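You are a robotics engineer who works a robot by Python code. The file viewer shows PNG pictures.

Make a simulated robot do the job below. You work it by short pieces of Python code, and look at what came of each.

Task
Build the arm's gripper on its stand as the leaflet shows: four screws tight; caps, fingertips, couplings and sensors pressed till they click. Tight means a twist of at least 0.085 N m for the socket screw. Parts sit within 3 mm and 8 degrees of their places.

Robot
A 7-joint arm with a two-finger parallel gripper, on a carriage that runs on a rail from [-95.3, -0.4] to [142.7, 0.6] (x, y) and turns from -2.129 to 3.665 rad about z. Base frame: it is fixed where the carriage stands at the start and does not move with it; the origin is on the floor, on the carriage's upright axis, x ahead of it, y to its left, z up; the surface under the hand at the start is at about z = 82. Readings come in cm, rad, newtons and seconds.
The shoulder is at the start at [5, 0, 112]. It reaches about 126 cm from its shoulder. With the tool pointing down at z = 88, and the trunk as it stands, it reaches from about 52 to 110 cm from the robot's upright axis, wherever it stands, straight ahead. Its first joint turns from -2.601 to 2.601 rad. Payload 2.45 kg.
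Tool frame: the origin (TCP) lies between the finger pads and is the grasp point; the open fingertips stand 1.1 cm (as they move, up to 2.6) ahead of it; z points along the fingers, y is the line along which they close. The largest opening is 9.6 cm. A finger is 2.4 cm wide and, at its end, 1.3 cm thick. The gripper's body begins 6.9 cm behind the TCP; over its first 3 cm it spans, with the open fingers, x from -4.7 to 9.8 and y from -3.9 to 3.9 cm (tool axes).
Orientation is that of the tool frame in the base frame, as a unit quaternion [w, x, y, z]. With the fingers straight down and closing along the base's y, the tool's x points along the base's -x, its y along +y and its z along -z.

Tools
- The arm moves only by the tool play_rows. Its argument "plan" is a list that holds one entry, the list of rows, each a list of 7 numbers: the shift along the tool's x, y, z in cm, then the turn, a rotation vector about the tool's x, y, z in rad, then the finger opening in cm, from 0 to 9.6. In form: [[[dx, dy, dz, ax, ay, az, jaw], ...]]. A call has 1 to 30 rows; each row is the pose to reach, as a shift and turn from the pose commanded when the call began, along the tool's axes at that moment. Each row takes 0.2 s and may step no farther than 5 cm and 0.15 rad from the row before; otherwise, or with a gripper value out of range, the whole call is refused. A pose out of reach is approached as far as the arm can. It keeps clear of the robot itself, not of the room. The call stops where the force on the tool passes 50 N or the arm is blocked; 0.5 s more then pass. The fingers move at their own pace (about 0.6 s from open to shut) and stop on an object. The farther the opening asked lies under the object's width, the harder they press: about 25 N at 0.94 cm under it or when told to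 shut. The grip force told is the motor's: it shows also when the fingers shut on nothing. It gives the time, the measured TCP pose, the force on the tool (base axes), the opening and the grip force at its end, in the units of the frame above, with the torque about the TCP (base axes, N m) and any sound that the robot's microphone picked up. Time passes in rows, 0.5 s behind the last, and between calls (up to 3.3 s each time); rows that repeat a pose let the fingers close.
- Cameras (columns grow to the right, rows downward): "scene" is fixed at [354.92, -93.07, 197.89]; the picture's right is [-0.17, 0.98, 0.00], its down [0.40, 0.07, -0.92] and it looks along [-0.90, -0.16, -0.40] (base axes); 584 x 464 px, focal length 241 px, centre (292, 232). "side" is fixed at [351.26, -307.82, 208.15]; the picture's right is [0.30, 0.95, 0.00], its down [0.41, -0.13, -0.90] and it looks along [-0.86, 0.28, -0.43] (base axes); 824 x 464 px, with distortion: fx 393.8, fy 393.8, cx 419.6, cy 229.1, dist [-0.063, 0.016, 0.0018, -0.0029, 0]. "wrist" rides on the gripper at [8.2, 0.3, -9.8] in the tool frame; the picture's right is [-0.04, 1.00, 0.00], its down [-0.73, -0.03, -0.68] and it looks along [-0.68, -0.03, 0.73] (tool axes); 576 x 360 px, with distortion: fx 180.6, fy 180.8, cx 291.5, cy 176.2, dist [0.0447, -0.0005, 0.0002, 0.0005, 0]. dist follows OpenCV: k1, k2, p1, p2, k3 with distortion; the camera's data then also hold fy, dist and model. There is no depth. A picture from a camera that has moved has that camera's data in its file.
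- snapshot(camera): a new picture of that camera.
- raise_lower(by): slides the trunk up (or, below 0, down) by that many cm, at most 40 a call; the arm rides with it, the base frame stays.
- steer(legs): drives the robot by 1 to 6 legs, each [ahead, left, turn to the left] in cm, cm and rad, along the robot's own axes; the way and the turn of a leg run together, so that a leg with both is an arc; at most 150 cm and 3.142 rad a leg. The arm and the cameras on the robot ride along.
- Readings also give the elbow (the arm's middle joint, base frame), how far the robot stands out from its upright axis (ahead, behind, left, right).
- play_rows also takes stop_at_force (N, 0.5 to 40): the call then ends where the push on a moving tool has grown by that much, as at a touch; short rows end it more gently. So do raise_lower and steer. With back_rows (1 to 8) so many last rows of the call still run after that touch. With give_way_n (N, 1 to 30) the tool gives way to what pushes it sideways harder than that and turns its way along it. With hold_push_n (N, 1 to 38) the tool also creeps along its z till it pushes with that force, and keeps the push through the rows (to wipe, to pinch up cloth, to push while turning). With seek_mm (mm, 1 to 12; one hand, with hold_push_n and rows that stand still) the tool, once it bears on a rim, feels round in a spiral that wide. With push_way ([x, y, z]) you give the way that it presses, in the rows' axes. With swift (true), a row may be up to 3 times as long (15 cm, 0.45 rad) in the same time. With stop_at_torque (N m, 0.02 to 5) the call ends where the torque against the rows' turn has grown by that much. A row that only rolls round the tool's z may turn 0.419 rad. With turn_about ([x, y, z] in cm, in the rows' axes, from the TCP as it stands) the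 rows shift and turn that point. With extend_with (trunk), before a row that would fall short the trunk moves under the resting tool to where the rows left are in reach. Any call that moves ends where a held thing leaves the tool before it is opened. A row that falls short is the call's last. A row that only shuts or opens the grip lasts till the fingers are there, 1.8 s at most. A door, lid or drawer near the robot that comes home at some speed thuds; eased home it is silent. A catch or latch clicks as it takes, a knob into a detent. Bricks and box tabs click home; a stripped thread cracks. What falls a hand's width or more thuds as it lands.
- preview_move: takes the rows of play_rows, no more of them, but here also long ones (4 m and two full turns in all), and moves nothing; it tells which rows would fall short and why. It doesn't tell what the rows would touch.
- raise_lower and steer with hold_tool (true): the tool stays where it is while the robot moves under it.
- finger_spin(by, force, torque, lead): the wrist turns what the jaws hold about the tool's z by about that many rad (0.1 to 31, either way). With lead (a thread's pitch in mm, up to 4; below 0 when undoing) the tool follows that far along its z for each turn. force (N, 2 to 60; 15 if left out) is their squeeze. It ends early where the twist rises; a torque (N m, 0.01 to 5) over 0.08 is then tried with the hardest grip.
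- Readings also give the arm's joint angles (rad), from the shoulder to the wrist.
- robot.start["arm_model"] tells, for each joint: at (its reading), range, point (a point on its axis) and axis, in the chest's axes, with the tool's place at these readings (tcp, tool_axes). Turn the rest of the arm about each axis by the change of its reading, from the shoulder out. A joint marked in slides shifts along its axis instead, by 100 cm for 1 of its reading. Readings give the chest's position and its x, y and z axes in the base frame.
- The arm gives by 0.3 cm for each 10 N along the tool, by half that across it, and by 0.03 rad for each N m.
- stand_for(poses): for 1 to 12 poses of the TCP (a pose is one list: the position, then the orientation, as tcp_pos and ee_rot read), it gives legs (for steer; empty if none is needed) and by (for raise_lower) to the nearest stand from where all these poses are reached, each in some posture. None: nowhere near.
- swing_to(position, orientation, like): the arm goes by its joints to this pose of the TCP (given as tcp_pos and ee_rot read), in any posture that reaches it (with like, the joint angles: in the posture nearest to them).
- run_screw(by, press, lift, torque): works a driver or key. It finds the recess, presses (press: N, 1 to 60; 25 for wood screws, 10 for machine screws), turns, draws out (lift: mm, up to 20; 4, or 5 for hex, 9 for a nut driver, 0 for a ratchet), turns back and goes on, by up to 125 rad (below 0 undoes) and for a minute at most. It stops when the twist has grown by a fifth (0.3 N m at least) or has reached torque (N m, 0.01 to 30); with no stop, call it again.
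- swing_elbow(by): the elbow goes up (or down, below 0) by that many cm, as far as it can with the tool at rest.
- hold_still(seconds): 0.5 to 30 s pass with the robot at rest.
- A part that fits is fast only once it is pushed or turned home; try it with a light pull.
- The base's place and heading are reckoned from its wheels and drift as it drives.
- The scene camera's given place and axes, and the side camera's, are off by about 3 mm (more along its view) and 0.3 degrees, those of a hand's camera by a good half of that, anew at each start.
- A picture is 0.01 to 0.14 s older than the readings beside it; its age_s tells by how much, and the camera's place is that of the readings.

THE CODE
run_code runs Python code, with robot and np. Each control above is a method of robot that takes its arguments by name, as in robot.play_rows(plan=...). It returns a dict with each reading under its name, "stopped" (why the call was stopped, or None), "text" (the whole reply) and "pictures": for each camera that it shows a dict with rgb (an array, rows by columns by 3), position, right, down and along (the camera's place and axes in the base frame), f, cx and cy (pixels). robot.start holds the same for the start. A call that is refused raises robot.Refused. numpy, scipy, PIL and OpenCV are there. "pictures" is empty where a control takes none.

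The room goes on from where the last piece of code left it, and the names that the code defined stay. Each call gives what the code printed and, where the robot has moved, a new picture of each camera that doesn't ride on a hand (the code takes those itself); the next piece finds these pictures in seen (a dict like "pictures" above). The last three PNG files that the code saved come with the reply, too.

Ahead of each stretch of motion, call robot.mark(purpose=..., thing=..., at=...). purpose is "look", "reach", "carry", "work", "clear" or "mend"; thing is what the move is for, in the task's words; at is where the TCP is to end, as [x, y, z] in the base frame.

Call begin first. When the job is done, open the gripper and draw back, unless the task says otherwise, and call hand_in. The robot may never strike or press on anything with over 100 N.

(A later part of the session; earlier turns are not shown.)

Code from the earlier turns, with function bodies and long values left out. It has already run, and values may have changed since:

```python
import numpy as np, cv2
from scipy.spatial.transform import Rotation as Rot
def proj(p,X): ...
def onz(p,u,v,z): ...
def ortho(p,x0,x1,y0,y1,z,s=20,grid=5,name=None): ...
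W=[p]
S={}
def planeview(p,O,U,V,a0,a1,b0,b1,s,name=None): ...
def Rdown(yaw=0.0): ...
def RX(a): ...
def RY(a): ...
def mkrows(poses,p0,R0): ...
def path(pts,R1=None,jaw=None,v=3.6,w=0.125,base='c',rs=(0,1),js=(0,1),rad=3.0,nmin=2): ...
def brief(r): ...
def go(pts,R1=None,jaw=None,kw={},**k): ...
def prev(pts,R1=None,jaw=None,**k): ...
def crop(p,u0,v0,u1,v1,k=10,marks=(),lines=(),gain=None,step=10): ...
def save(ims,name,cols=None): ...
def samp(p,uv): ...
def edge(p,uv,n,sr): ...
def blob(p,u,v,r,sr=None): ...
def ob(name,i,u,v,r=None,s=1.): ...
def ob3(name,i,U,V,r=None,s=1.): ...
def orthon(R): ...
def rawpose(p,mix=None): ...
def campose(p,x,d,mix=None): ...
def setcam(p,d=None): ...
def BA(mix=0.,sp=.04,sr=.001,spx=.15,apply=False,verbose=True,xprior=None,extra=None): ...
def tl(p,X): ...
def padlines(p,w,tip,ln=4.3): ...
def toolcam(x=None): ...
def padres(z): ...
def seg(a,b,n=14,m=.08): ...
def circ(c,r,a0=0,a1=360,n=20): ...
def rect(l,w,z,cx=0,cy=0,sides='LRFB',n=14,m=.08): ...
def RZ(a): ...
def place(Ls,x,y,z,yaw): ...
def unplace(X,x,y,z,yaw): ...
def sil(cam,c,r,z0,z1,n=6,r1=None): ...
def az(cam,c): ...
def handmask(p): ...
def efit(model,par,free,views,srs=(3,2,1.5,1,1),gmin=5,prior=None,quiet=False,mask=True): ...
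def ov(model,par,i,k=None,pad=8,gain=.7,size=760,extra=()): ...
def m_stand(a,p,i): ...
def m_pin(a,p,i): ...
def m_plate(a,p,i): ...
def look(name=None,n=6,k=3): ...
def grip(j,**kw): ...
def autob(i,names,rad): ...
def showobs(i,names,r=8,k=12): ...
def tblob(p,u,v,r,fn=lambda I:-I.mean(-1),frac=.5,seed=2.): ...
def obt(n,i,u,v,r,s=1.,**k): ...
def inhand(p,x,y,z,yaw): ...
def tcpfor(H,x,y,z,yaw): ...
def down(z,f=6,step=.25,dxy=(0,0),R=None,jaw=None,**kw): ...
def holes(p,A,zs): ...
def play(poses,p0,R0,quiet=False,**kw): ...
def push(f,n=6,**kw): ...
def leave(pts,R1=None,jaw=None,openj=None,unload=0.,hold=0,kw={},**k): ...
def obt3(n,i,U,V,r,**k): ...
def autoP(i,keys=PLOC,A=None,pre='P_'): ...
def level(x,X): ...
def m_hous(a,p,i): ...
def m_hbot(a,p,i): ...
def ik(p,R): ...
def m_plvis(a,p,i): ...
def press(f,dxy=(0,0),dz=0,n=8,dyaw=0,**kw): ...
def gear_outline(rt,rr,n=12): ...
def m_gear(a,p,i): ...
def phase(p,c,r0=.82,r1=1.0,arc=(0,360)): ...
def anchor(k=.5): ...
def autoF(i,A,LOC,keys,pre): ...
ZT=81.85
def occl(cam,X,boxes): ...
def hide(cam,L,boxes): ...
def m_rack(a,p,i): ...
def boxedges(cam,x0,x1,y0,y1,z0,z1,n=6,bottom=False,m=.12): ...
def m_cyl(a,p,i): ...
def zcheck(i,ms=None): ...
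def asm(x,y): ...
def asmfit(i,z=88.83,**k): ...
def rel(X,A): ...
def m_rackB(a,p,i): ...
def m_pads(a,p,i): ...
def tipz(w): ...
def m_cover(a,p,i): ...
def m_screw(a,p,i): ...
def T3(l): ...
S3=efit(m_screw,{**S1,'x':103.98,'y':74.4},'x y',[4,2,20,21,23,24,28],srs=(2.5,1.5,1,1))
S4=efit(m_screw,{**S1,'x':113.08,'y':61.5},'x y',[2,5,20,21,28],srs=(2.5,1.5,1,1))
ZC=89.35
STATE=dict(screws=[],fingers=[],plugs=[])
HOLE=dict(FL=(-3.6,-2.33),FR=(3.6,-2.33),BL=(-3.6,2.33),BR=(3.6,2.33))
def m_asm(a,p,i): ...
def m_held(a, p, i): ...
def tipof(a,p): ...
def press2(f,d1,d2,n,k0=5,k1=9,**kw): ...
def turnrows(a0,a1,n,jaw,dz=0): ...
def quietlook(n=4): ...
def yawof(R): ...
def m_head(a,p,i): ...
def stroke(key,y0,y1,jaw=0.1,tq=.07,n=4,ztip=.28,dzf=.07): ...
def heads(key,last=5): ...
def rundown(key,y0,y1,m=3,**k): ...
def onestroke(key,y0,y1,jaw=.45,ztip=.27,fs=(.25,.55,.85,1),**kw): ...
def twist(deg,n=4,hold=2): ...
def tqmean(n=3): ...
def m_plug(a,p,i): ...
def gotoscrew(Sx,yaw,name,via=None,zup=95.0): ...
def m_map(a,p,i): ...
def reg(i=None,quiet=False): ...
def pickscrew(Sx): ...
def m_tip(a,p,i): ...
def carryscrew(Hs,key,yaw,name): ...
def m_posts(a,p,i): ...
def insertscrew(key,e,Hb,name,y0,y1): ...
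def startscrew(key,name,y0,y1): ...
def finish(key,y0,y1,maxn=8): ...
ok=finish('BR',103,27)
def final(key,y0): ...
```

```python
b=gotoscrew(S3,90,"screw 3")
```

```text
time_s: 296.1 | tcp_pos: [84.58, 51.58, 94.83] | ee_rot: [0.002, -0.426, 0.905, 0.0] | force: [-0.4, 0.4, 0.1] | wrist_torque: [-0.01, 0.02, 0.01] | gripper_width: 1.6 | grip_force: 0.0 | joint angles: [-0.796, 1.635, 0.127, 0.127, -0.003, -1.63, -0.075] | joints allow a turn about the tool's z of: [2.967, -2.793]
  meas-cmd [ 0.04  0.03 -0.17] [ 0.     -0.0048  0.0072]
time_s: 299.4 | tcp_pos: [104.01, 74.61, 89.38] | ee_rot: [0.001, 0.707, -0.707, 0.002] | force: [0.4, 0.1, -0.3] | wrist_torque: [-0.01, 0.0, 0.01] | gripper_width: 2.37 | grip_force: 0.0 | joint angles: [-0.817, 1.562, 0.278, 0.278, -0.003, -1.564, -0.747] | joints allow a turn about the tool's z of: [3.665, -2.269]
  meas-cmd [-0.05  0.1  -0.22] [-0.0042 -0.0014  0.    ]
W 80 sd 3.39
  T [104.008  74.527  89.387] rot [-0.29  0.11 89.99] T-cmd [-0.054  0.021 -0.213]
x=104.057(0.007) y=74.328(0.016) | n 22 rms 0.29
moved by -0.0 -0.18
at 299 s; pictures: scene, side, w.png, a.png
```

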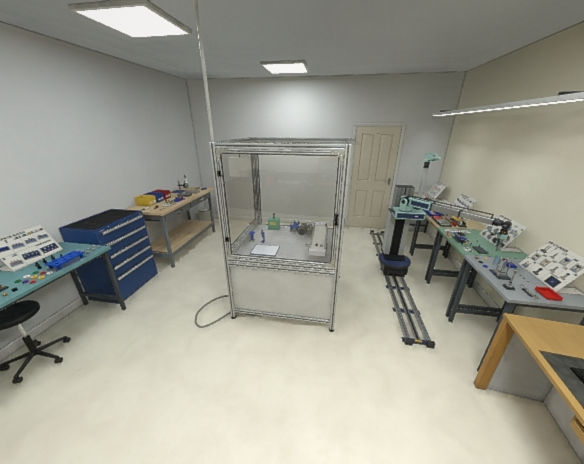

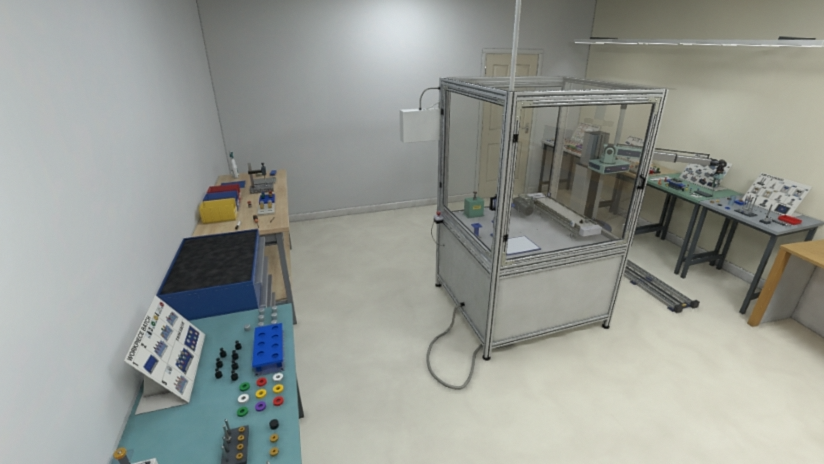

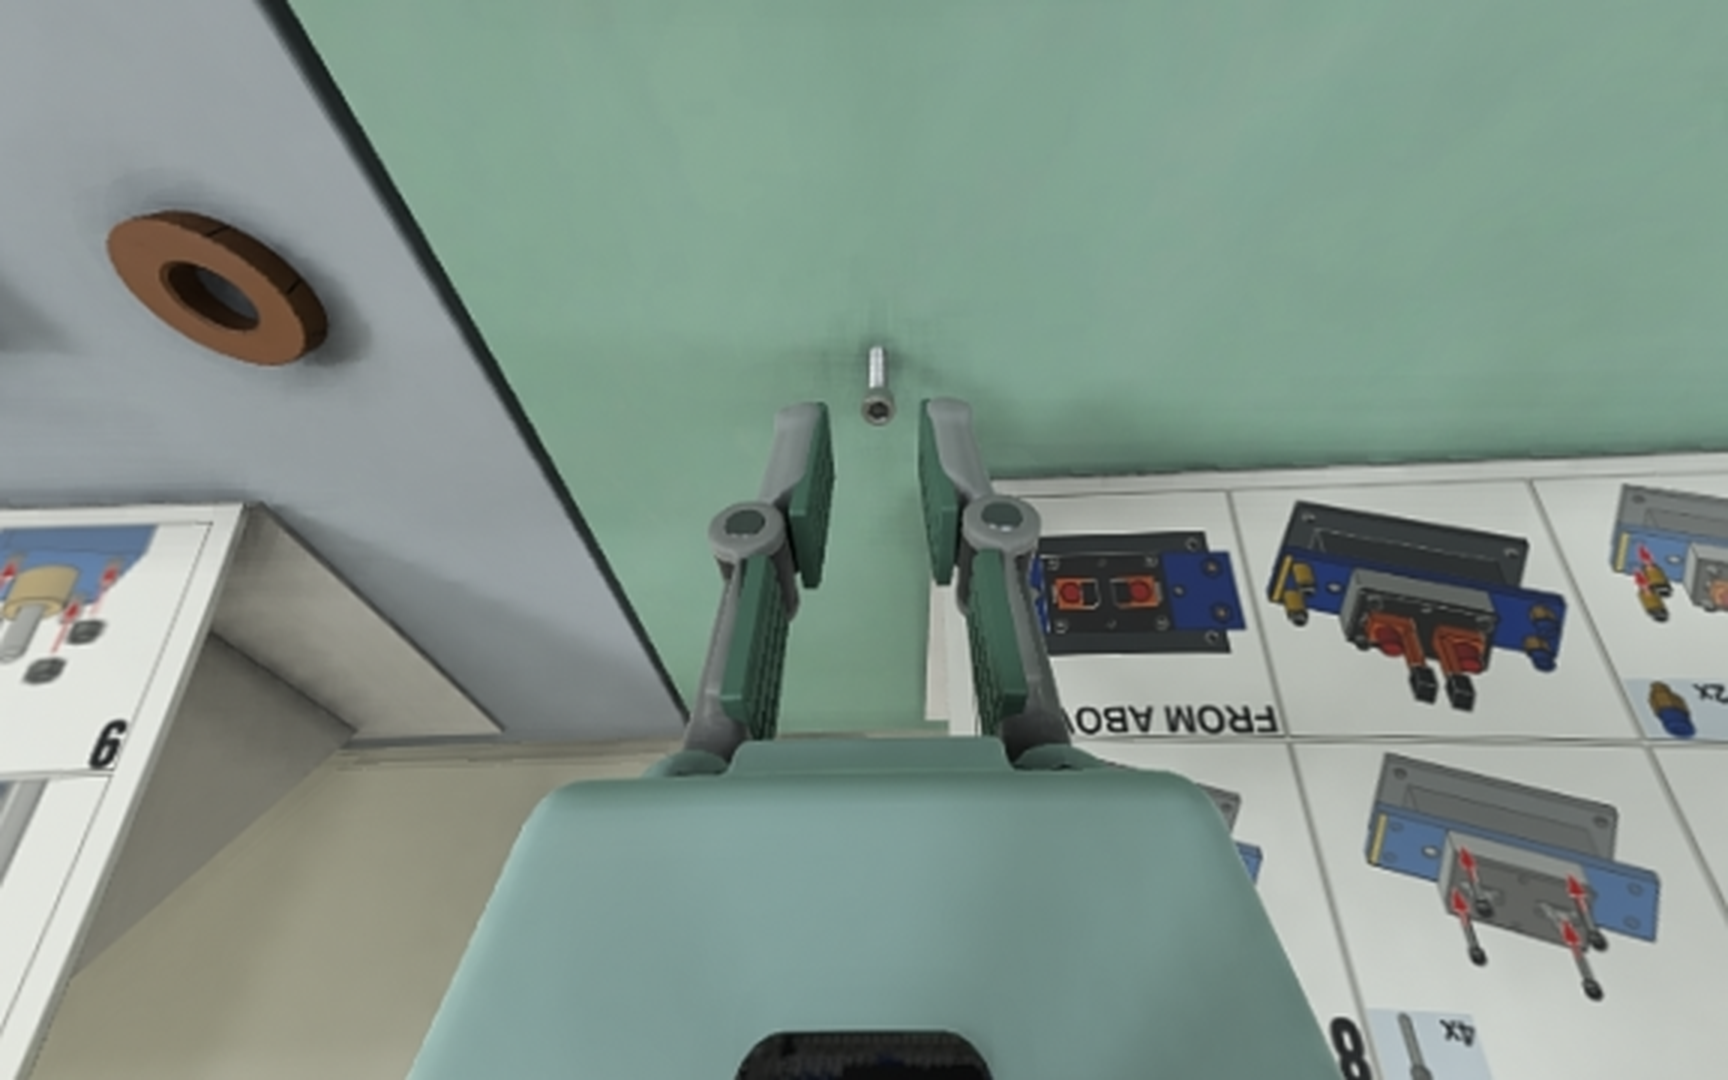

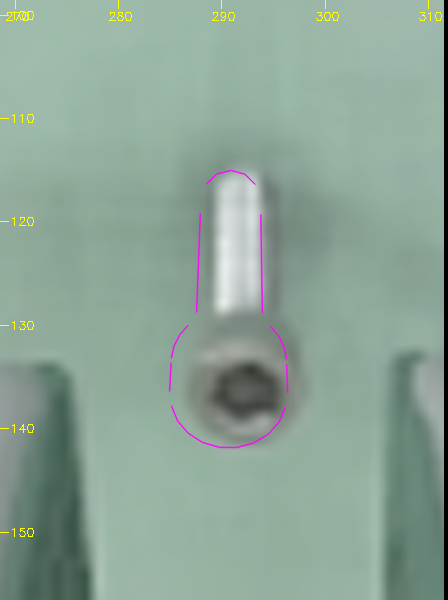

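```python
MODE={'c':0}
_samp=samp
def samp(p,uv):
    I=_samp(p,uv)
    if MODE['c']:
        g=(I[...,1]-I[...,0])/(I.sum(-1)+30)*1200; return np.stack([g,0*g,0*g],-1)
    return I
def cfit(*a,**k):
    MODE['c']=1
    try: return efit(*a,**k)
    finally: MODE['c']=0
def headblob(p,b):
    c,r_=tblob(p,*proj(p,[b['x'],b['y'],ZT+3.7]),3.2,seed=2.5);return onz(p,*c,ZT+3.7)
i=len(W)-1;b=cfit(m_screw,b,'x y',[i],srs=(2.5,1.5,1,1));print(headblob(W[i],b))
def pickscrew(b):
    anchor(.5)
    go([[b['x'],b['y'],88.5],[b['x'],b['y'],87.58]],Rdown(yawof(S['R'])),jaw=1.9,v=1.0,base='m')
    def meas():
        p=look();i=len(W)-1
        b2=cfit(m_screw,b,'x y',[i],srs=(2.5,1.5,1,1),mask=False);ht=p['TR'].T@(np.array([b2['x'],b2['y'],ZT+3.78])-p['T']);print('head in tool',ht.round(3),p['TR'].T@(headblob(p,b2)-p['T']))
        return p,ht,ov(m_screw,b2,i,size=600,pad=15)
    p,ht,im=meas()
    if abs(ht[1])>.15:
        go([S['p']+p['TR']@[0,ht[1]*.8,0]],base='m');p,ht,im=meas()
    grip(0.);p=look();i=len(W)-1
    Hs=dict(x=ht[0],y=0,zt=(ht[2]+p['T'][2]-ZT-3.78)/2,ex=0,ey=ht[1],shank=1)
    Hs=efit(m_tip,Hs,'ex ey',[i],srs=(1.5,1,1),mask=False,prior=dict(ex=.06,ey=.06))
    save([im,ov(m_held,Hs,i,size=600,pad=15)],'a.png');return Hs
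Hs=pickscrew(b);print(Hs)
```

```text
x=103.970(0.006) y=74.338(0.011) | n 36 rms 0.27
[103.90670317  74.30804229  85.55      ]
time_s: 300.7 | tcp_pos: [103.89, 74.7, 87.68] | ee_rot: [0.001, -0.707, 0.707, 0.001] | force: [0.0, 0.0, -0.5] | wrist_torque: [-0.02, -0.01, 0.02] | gripper_width: 1.84 | grip_force: 0.1 | joint angles: [-0.815, 1.545, 0.278, 0.278, 0.003, -1.543, -0.747] | joints allow a turn about the tool's z of: [3.665, -2.269]
  meas-cmd [-0.11  0.37 -0.01] [ 0.0006 -0.0009  0.0001]
W 81 sd 2.04
  T [103.965  74.524  87.661] rot [ 0.18 -0.07 89.95] T-cmd [-0.03   0.192 -0.025]
x=104.012(0.006) y=74.407(0.012) | n 36 rms 0.26
head in tool [ 0.123 -0.049  2.031] [0.05373586 0.01922144 2.11092008]
time_s: 301.5 | tcp_pos: [103.9, 74.7, 87.69] | ee_rot: [0.001, -0.707, 0.707, 0.001] | force: [0.5, 0.3, -0.4] | mean force: [-0.07, -0.26, 0.38] | wrist_torque: [0.03, -0.01, -0.02] | gripper_width: 0.97 | grip_force: 24.8 | joint angles: [-0.815, 1.545, 0.278, 0.278, 0.003, -1.543, -0.747] | joints allow a turn about the tool's z of: [3.665, -2.269]
  meas-cmd [-0.1   0.37  0.  ] [ 0.0006 -0.0009  0.0001]
W 82 sd 2.93
  T [103.976  74.523  87.671] rot [ 0.18 -0.07 89.95] T-cmd [-0.02   0.192 -0.015]
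ex=-0.052(0.017) ey=0.057(0.012) | n 13 rms 0.24
{'x': np.float64(0.12258256560846258), 'y': 0, 'zt': np.float64(2.035839851819234), 'ex': np.float64(-0.051509087551727305), 'ey': np.float64(0.05699753445302278), 'shank': 1}
at 302 s; pictures: scene, side, a.png
```

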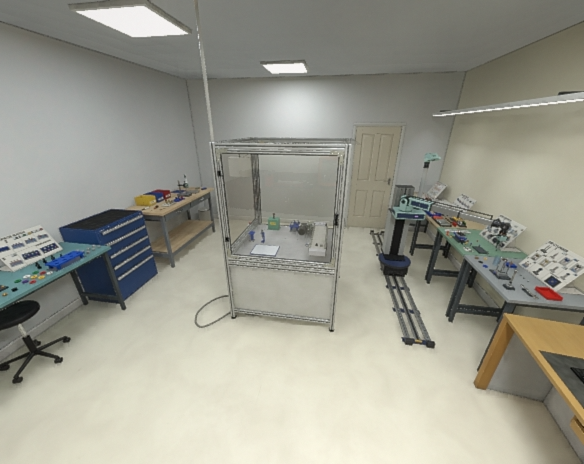

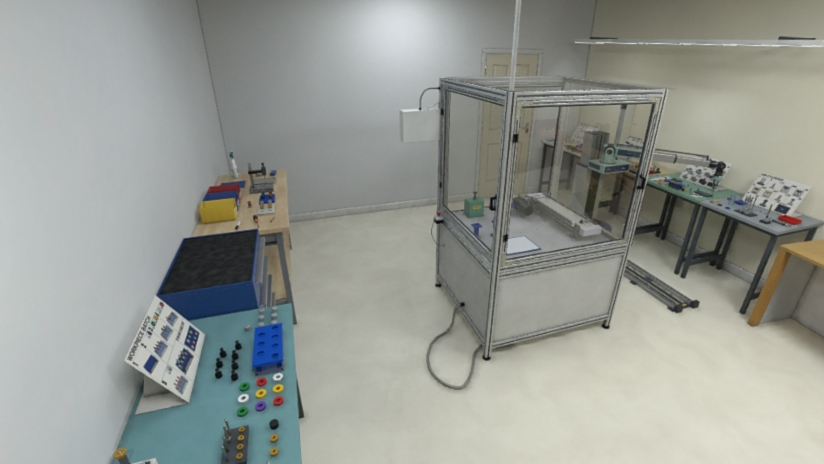

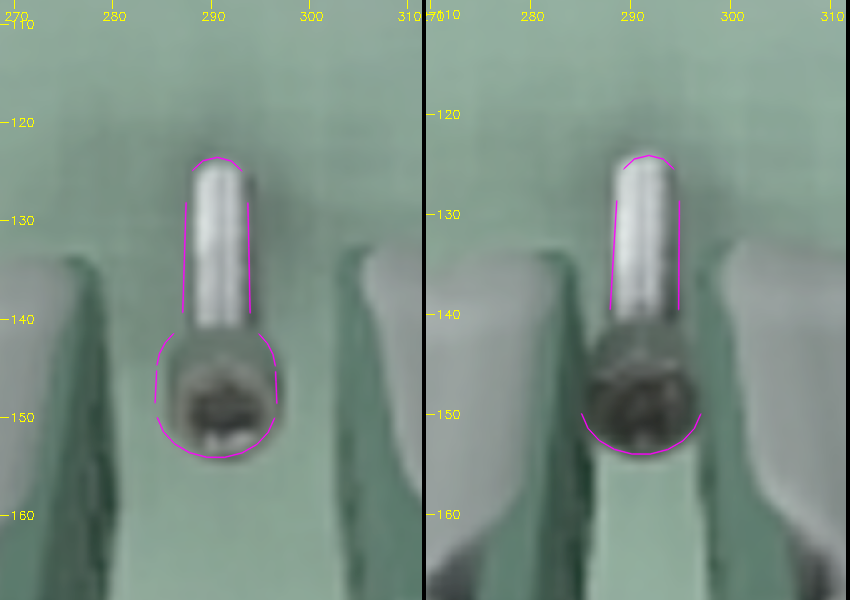

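```python
Hs.update(ey=.02,ex=-.03)
e,Hb=carryscrew(Hs,'FR',153,"screw 3")
```

```text
time_s: 305.5 | tcp_pos: [84.56, 47.18, 95.85] | ee_rot: [0.001, 0.972, -0.233, -0.002] | force: [-0.2, -0.8, 0.2] | wrist_torque: [0.01, 0.0, -0.01] | gripper_width: 0.97 | grip_force: 24.8 | joint angles: [-0.75, 1.649, 0.113, 0.113, 0.002, -1.653, -1.913] | joints allow a turn about the tool's z of: [4.887, -1.047]
  meas-cmd [0.08 0.18 0.28] [-0.001   0.0044  0.0007]
W 83 sd 3.82
  T [84.694 47.091 95.791] rot [  0.24   0.16 152.99] T-cmd [0.209 0.091 0.225]
x=81.015(0.007) y=49.269(0.010) z=89.405(0.021) yaw=0.072(0.051) | n 77 rms 0.23
ex=-0.048(0.015) ey=-0.016(0.010) | n 19 rms 0.25
tip - hole [0.12966014 0.12015396 0.5699227 ] [0.12934706 0.07991504 0.56997335]
at 306 s; pictures: scene, side, w.png, a.png
```

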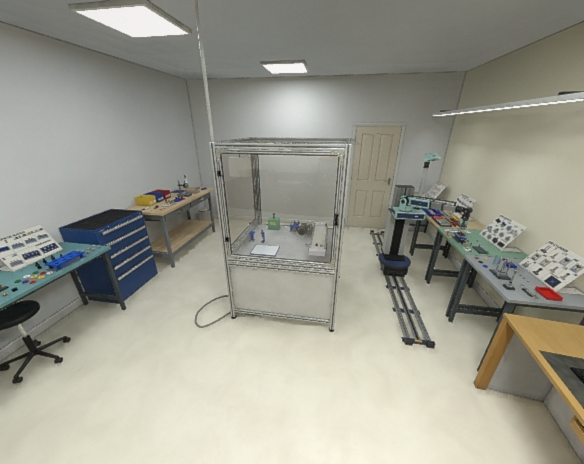

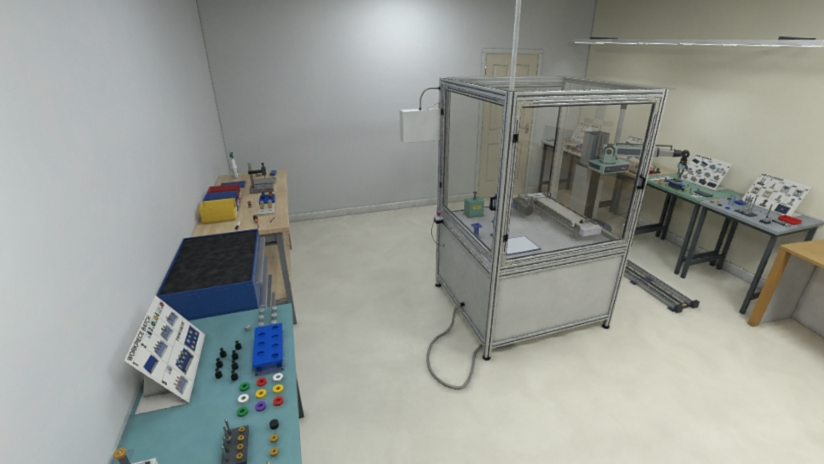

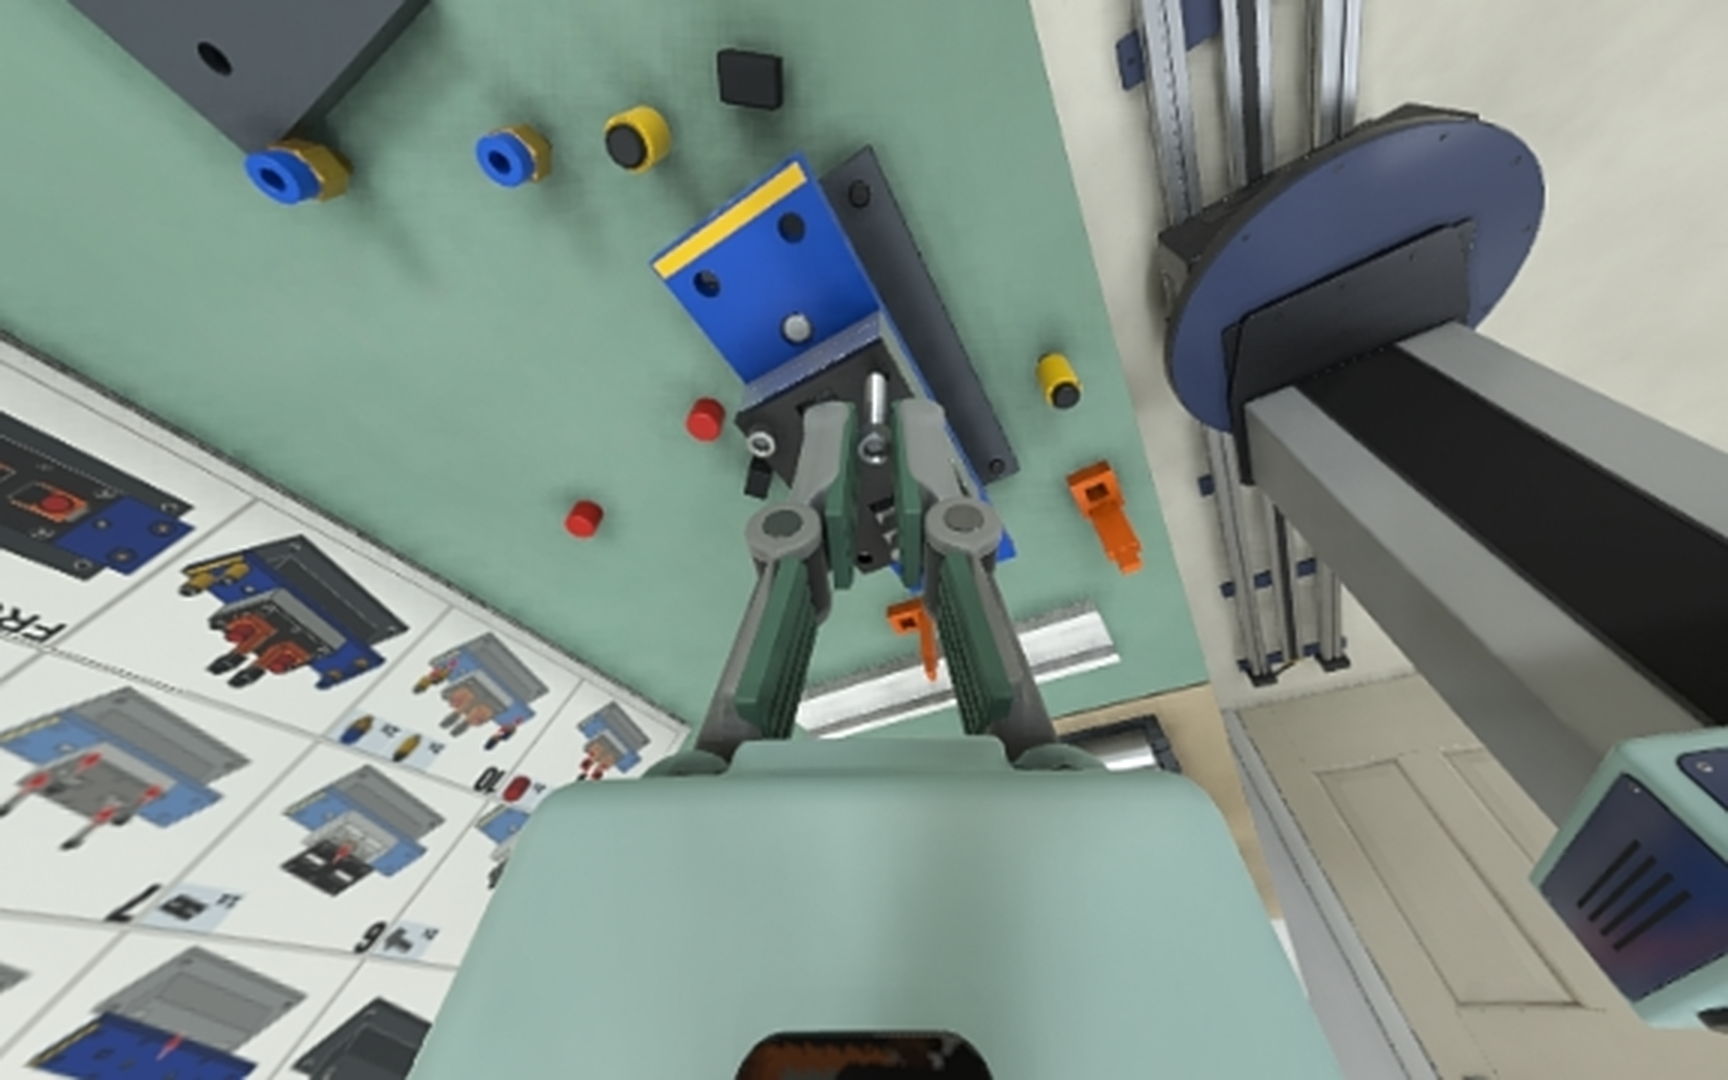

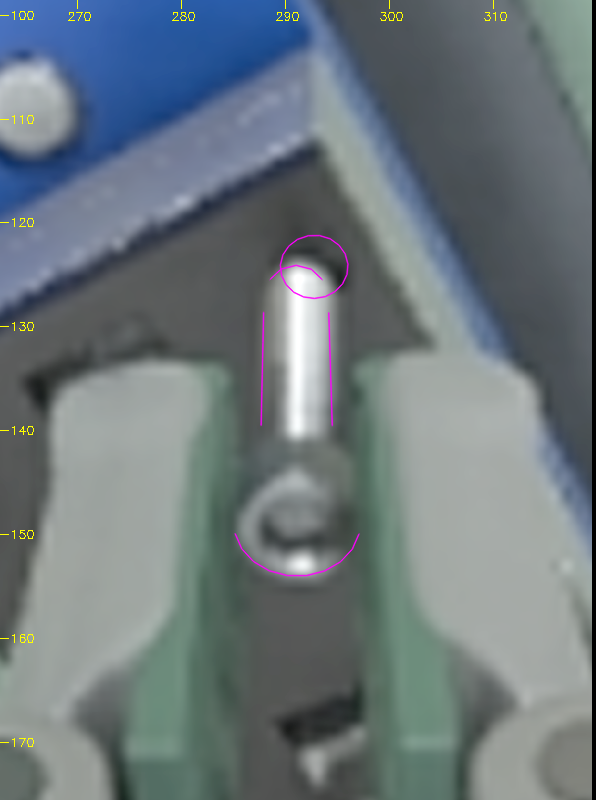

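```python
print(e,Hb,S['p'],S['jaw'])
dep,r=insertscrew('FR',e,Hb,'screw 3',153,77)
print(dep)
```

```text
[0.1295036  0.1000345  0.56994802] {'x': np.float64(0.12258256560846258), 'y': 0, 'zt': np.float64(2.035839851819234), 'ex': np.float64(-0.04799791040996294), 'ey': np.float64(-0.015990922076274037), 'shank': 1} [84.6341594  47.08697921 95.73595267] 0.0
time_s: 310.0 | tcp_pos: [84.52, 47.06, 92.65] | ee_rot: [0.0, 0.972, -0.233, -0.001] | force: [2.2, 1.4, 2.8] | mean force: [0.84, 0.04, 0.13] | wrist_torque: [0.03, -0.03, -0.02] | gripper_width: 0.97 | grip_force: 24.2 | joint angles: [-0.75, 1.604, 0.112, 0.112, 0.002, -1.606, -1.911] | joints allow a turn about the tool's z of: [4.887, -1.047]
  meas-cmd [0.19 0.13 0.15] [0.0005 0.0019 0.0007]
tip - hole [-0.06  0.03 -2.59]
[-0.05920555  0.02946475 -2.58734694]
at 310 s; pictures: scene, side
```

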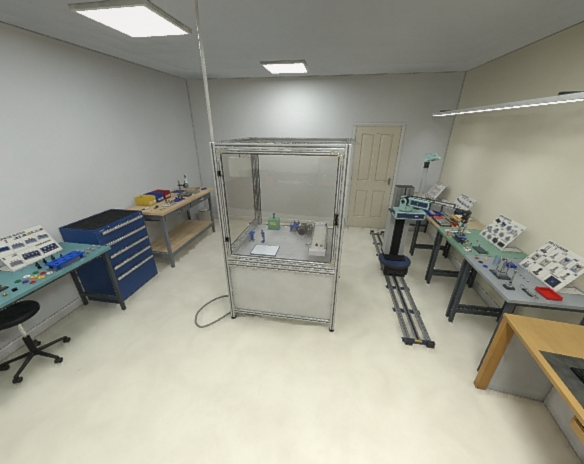

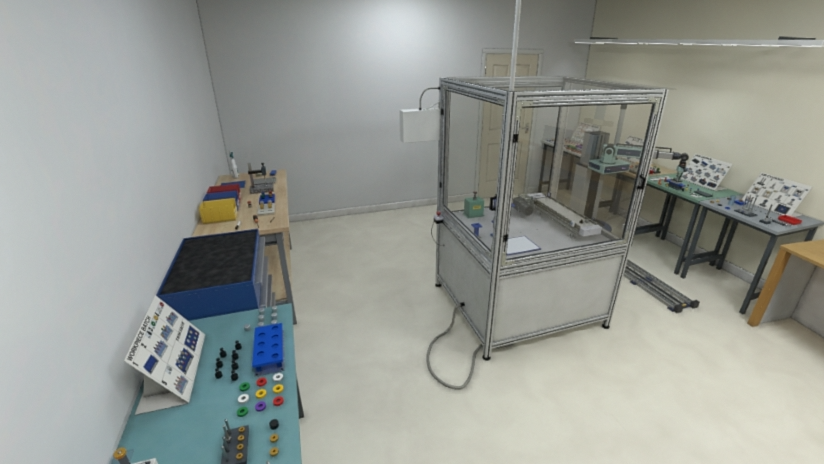

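```python
out=startscrew('FR','screw 3',153,77)
print(out)
```

```text
[5.5, 1.0, 4.5] [0.01, -0.11, 0.02] None
off [-0.01  0.05  0.65] yaw 77.5
2 W 86 gap 0.44 off [-0.12  0.07  0.24] yaw 153 t 319.9 []
5 W 87 gap 0.38 off [-0.17 -0.04  0.26] yaw 153 t 328.9 []
8 W 88 gap 0.31 off [-0.09 -0.02  0.26] yaw 153 t 338.2 []
None
at 338 s; pictures: scene, side, a.png
```

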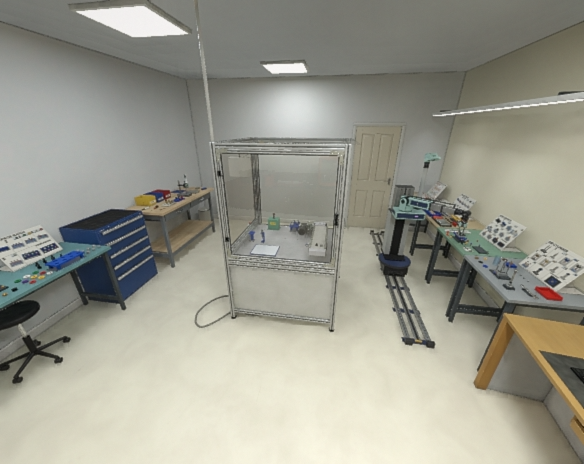

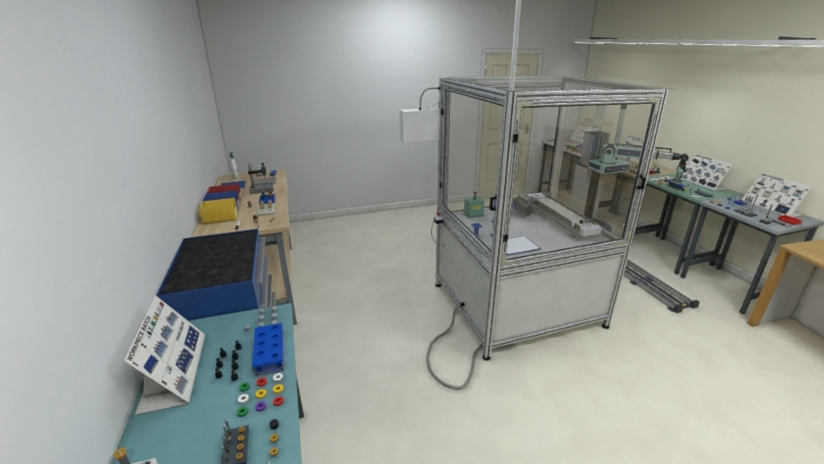

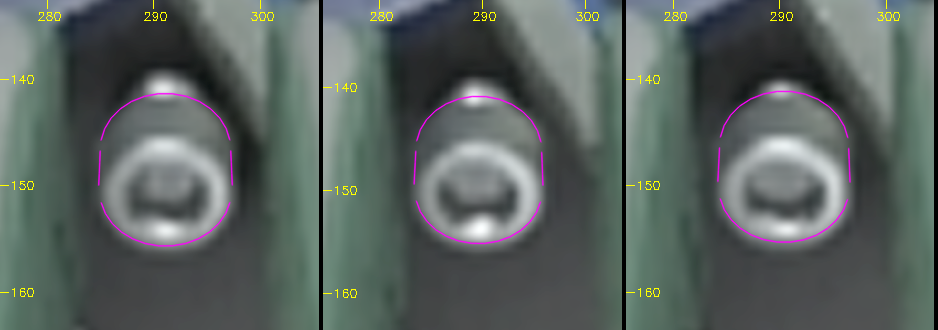

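```python
for k in range(5):
    rundown('FR',153,77,3)
heads('FR')
```

```text
11 W 89 gap 0.30 off [ 0.04 -0.04  0.3 ] yaw 153 t 347.0 []
14 W 90 gap 0.24 off [ 0.06 -0.12  0.34] yaw 153 t 355.9 []
17 W 91 gap 0.16 off [0.   0.06 0.25] yaw 153 t 364.5 []
20 W 92 gap 0.12 off [0.01 0.03 0.3 ] yaw 153 t 373.6 []
23 W 93 gap 0.05 off [0.06 0.01 0.26] yaw 153 t 382.2 []
at 382 s; pictures: scene, side, a.png
```

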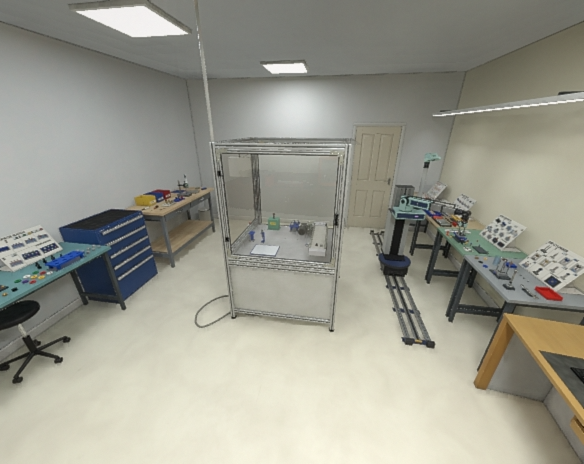

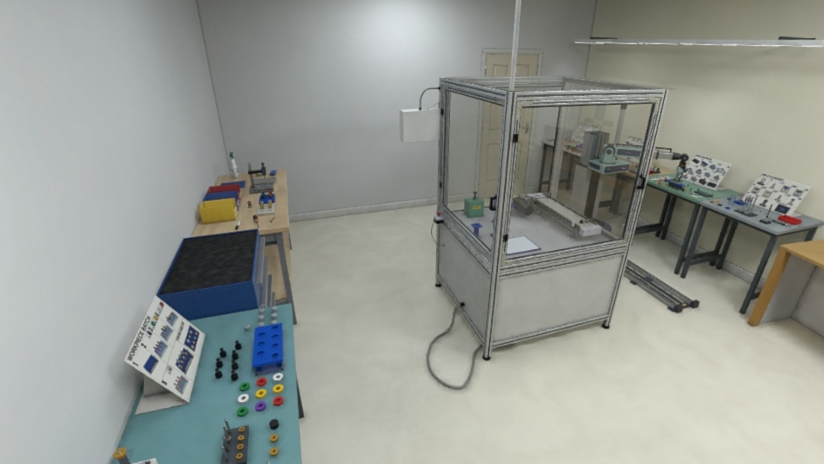

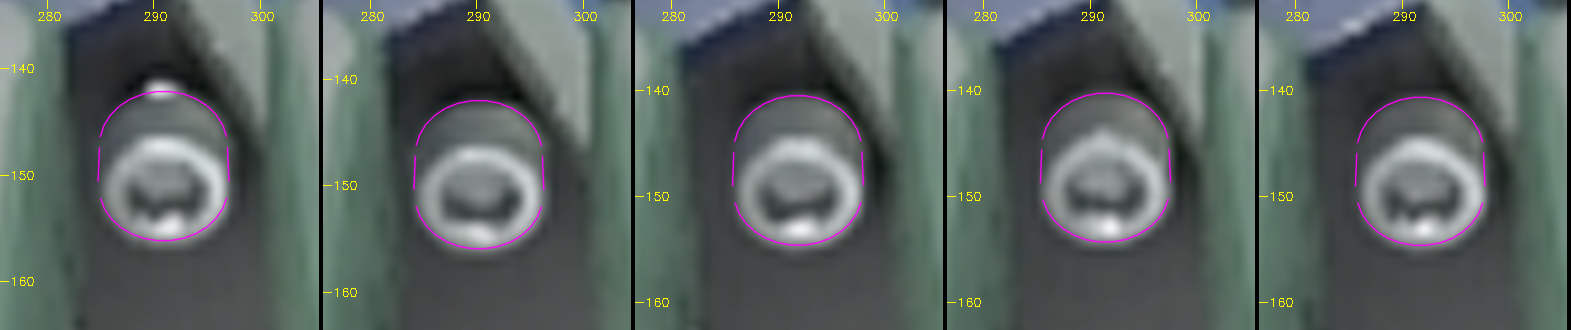

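```python
ok=finish('FR',153,77);print(ok)
```

```text
24 yaw 76.5 F [3.3, 0.1, 0.9] Tq [-0.03, -0.01, 0.05] w 0.95 25.0 t 385.1  []
   gap 0.02 off [-0.11 -0.05  0.27]
25 yaw 76.4 F [4.6, 1.2, 0.1] Tq [0.03, -0.1, 0.0] w 0.92 25.1 t 390.2  []
   gap 0.02 off [0.   0.03 0.28]
26 yaw 117.5 F [0.1, -0.2, 0.7] Tq [0.01, 0.0, -0.09] w 0.88 25.1 t 394.9 stopped in row 6: the torque grew by the amount asked; the commanded pose is now the measured one []
True
at 395 s; pictures: scene, side
```

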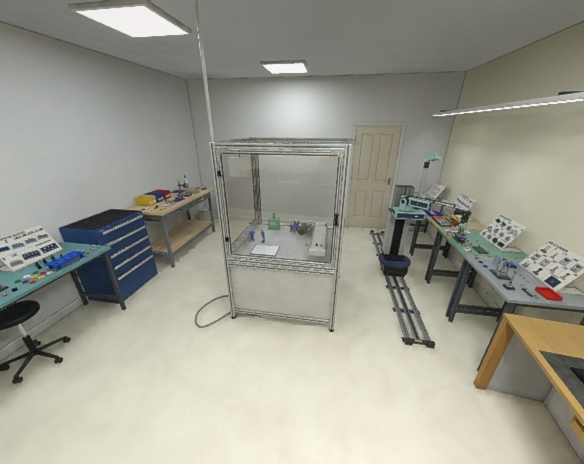

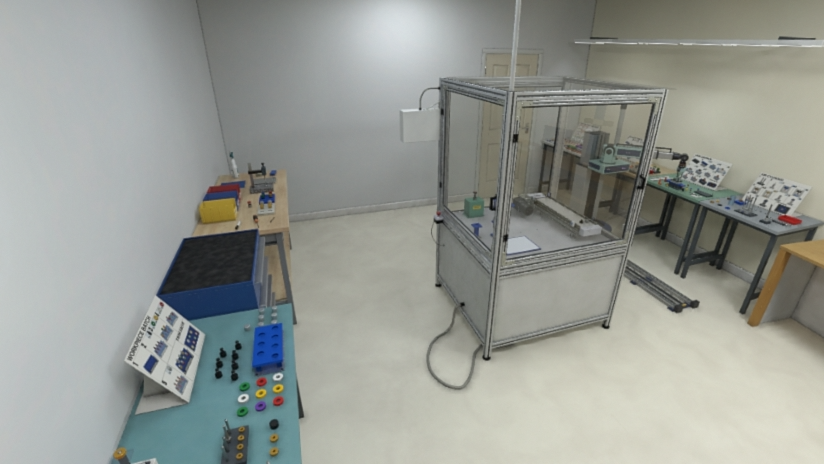

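```python
v=[]
for k in range(3):
    v.append(twist(11,2,0)['wrist_torque'][2])
    if v[-1]>=.13 and k>=1: break
print(v)
```

```text
yaw 107.4 F [-2.5, -1.0, 0.3] Tq [-0.04, -0.02, 0.17] w 0.92 25.6  []
yaw 96.3 F [-0.2, -0.1, -0.1] Tq [-0.01, -0.04, 0.1] w 0.95 25.0  []
yaw 85.4 F [0.0, 0.0, 0.5] Tq [0.01, 0.02, 0.1] w 1.01 24.8  []
[0.17, 0.1, 0.1]
at 398 s; pictures: scene, side
```

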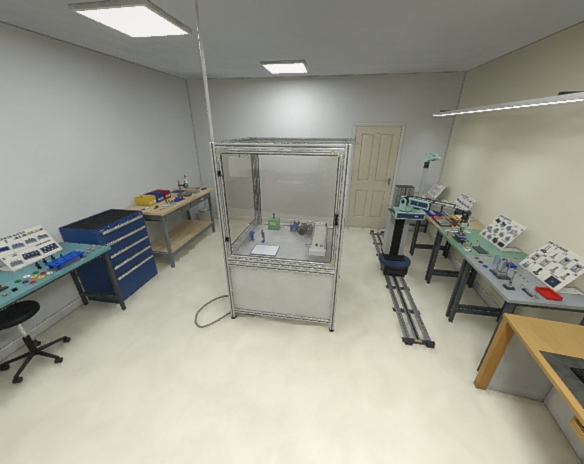

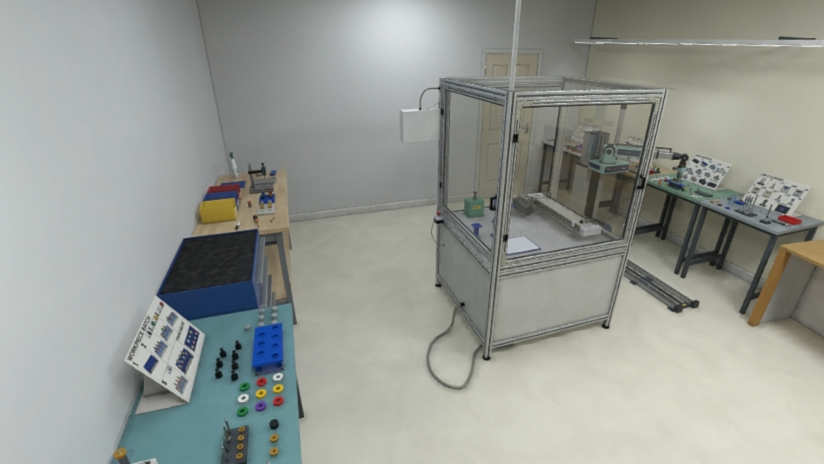

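```python
print(S4,S['p'],yawof(S['R']))
```

```text
{'x': np.float64(112.99756850712915), 'y': np.float64(61.49562721825696), 'z': 81.85, 'L': 3.2, 'hh': 0.58, 'rs': 0.29, 'rh': 0.49} [84.53 47.17 92.29] 85.37991555839517
at 398 s; pictures: none, as the robot has not moved
```

```python
for i,p in enumerate(W):
    if i>40 and p['T'][0]>95: print(i,p['T'].round(1),round(yawof(p['TR'])))
```

```text
63 [96.1 51.7 89.7] 36
64 [95.9 51.6 87.7] 36
65 [95.9 51.6 87.6] 36
80 [104.   74.5  89.4] 90
81 [104.   74.5  87.7] 90
82 [104.   74.5  87.7] 90
at 398 s; pictures: none, as the robot has not moved
```

```python
c=[]
for i,p in enumerate(W):
    uv=proj(p,np.array([[113,61.5,84.]]))[0]
    if np.isfinite(uv).all() and 20<uv[0]<556 and 10<uv[1]<340:
        c.append((np.linalg.norm(p['position']-np.array([113,61.5,84.])),i,uv.round()))
c.sort(key=lambda t:t[0]);print(c[:10])
save([ortho(W[t[1]],95,125,50,75,82.5,s=20) for t in c[:6:2]],'a.png')
```

```text
[(np.float64(31.127135052709352), 65, array([284., 247.])), (np.float64(31.169938470298966), 64, array([285., 246.])), (np.float64(31.812768519957984), 63, array([285., 236.])), (np.float64(36.17059511357356), 29, array([404., 259.])), (np.float64(37.02926329878318), 77, array([ 25., 149.])), (np.float64(37.04316912065314), 75, array([ 26., 148.])), (np.float64(37.06060814232376), 73, array([ 24., 150.])), (np.float64(37.09665850448206), 69, array([ 27., 150.])), (np.float64(37.11076105370597), 74, array([ 26., 150.])), (np.float64(37.12455812771753), 72, array([ 25., 151.]))]
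at 398 s; pictures: a.png
```

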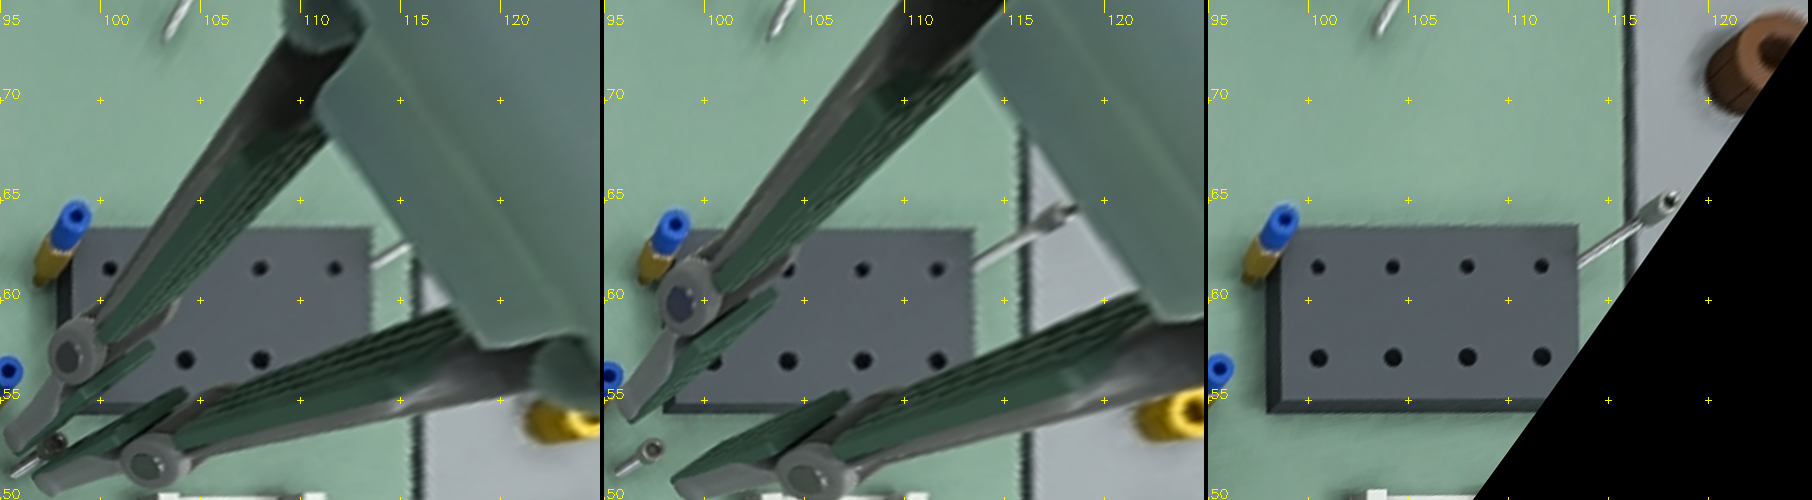

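```python
b=gotoscrew(S4,120,"screw 4")
b=cfit(m_screw,b,'x y',[len(W)-1],srs=(2.5,1.5,1,1))
save([ov(m_screw,b,len(W)-1,size=600,pad=15)],'a.png')
```

```text
time_s: 399.3 | tcp_pos: [84.48, 47.23, 94.93] | ee_rot: [0.0, -0.678, 0.735, 0.0] | force: [0.2, 0.0, -0.3] | wrist_torque: [-0.01, 0.01, -0.03] | gripper_width: 1.61 | grip_force: 0.1 | joint angles: [-0.752, 1.639, 0.112, 0.112, 0.0, -1.639, -0.728] | joints allow a turn about the tool's z of: [3.665, -2.269]
  meas-cmd [-0.16  0.02 -0.07] [0.0009 0.0027 0.0157]
time_s: 402.5 | tcp_pos: [112.91, 61.33, 89.61] | ee_rot: [0.0, 0.867, -0.499, 0.004] | force: [-0.1, -0.2, 0.7] | wrist_torque: [0.05, -0.03, 0.02] | gripper_width: 2.4 | grip_force: 0.0 | joint angles: [-0.66, 1.564, 0.265, 0.265, -0.005, -1.562, -1.431] | joints allow a turn about the tool's z of: [4.363, -1.571]
  meas-cmd [-0.09 -0.17  0.01] [-0.004  -0.0069  0.0027]
W 97 sd 1.84
  T [112.916  61.256  89.608] rot [ -0.46   0.07 120.18] T-cmd [-0.082 -0.24   0.008]
x=113.000(0.009) y=61.605(0.011) | n 36 rms 0.28
moved by 0.0 0.11
x=113.010(0.007) y=61.537(0.010) | n 41 rms 0.20
at 403 s; pictures: scene, side, w.png, a.png
```

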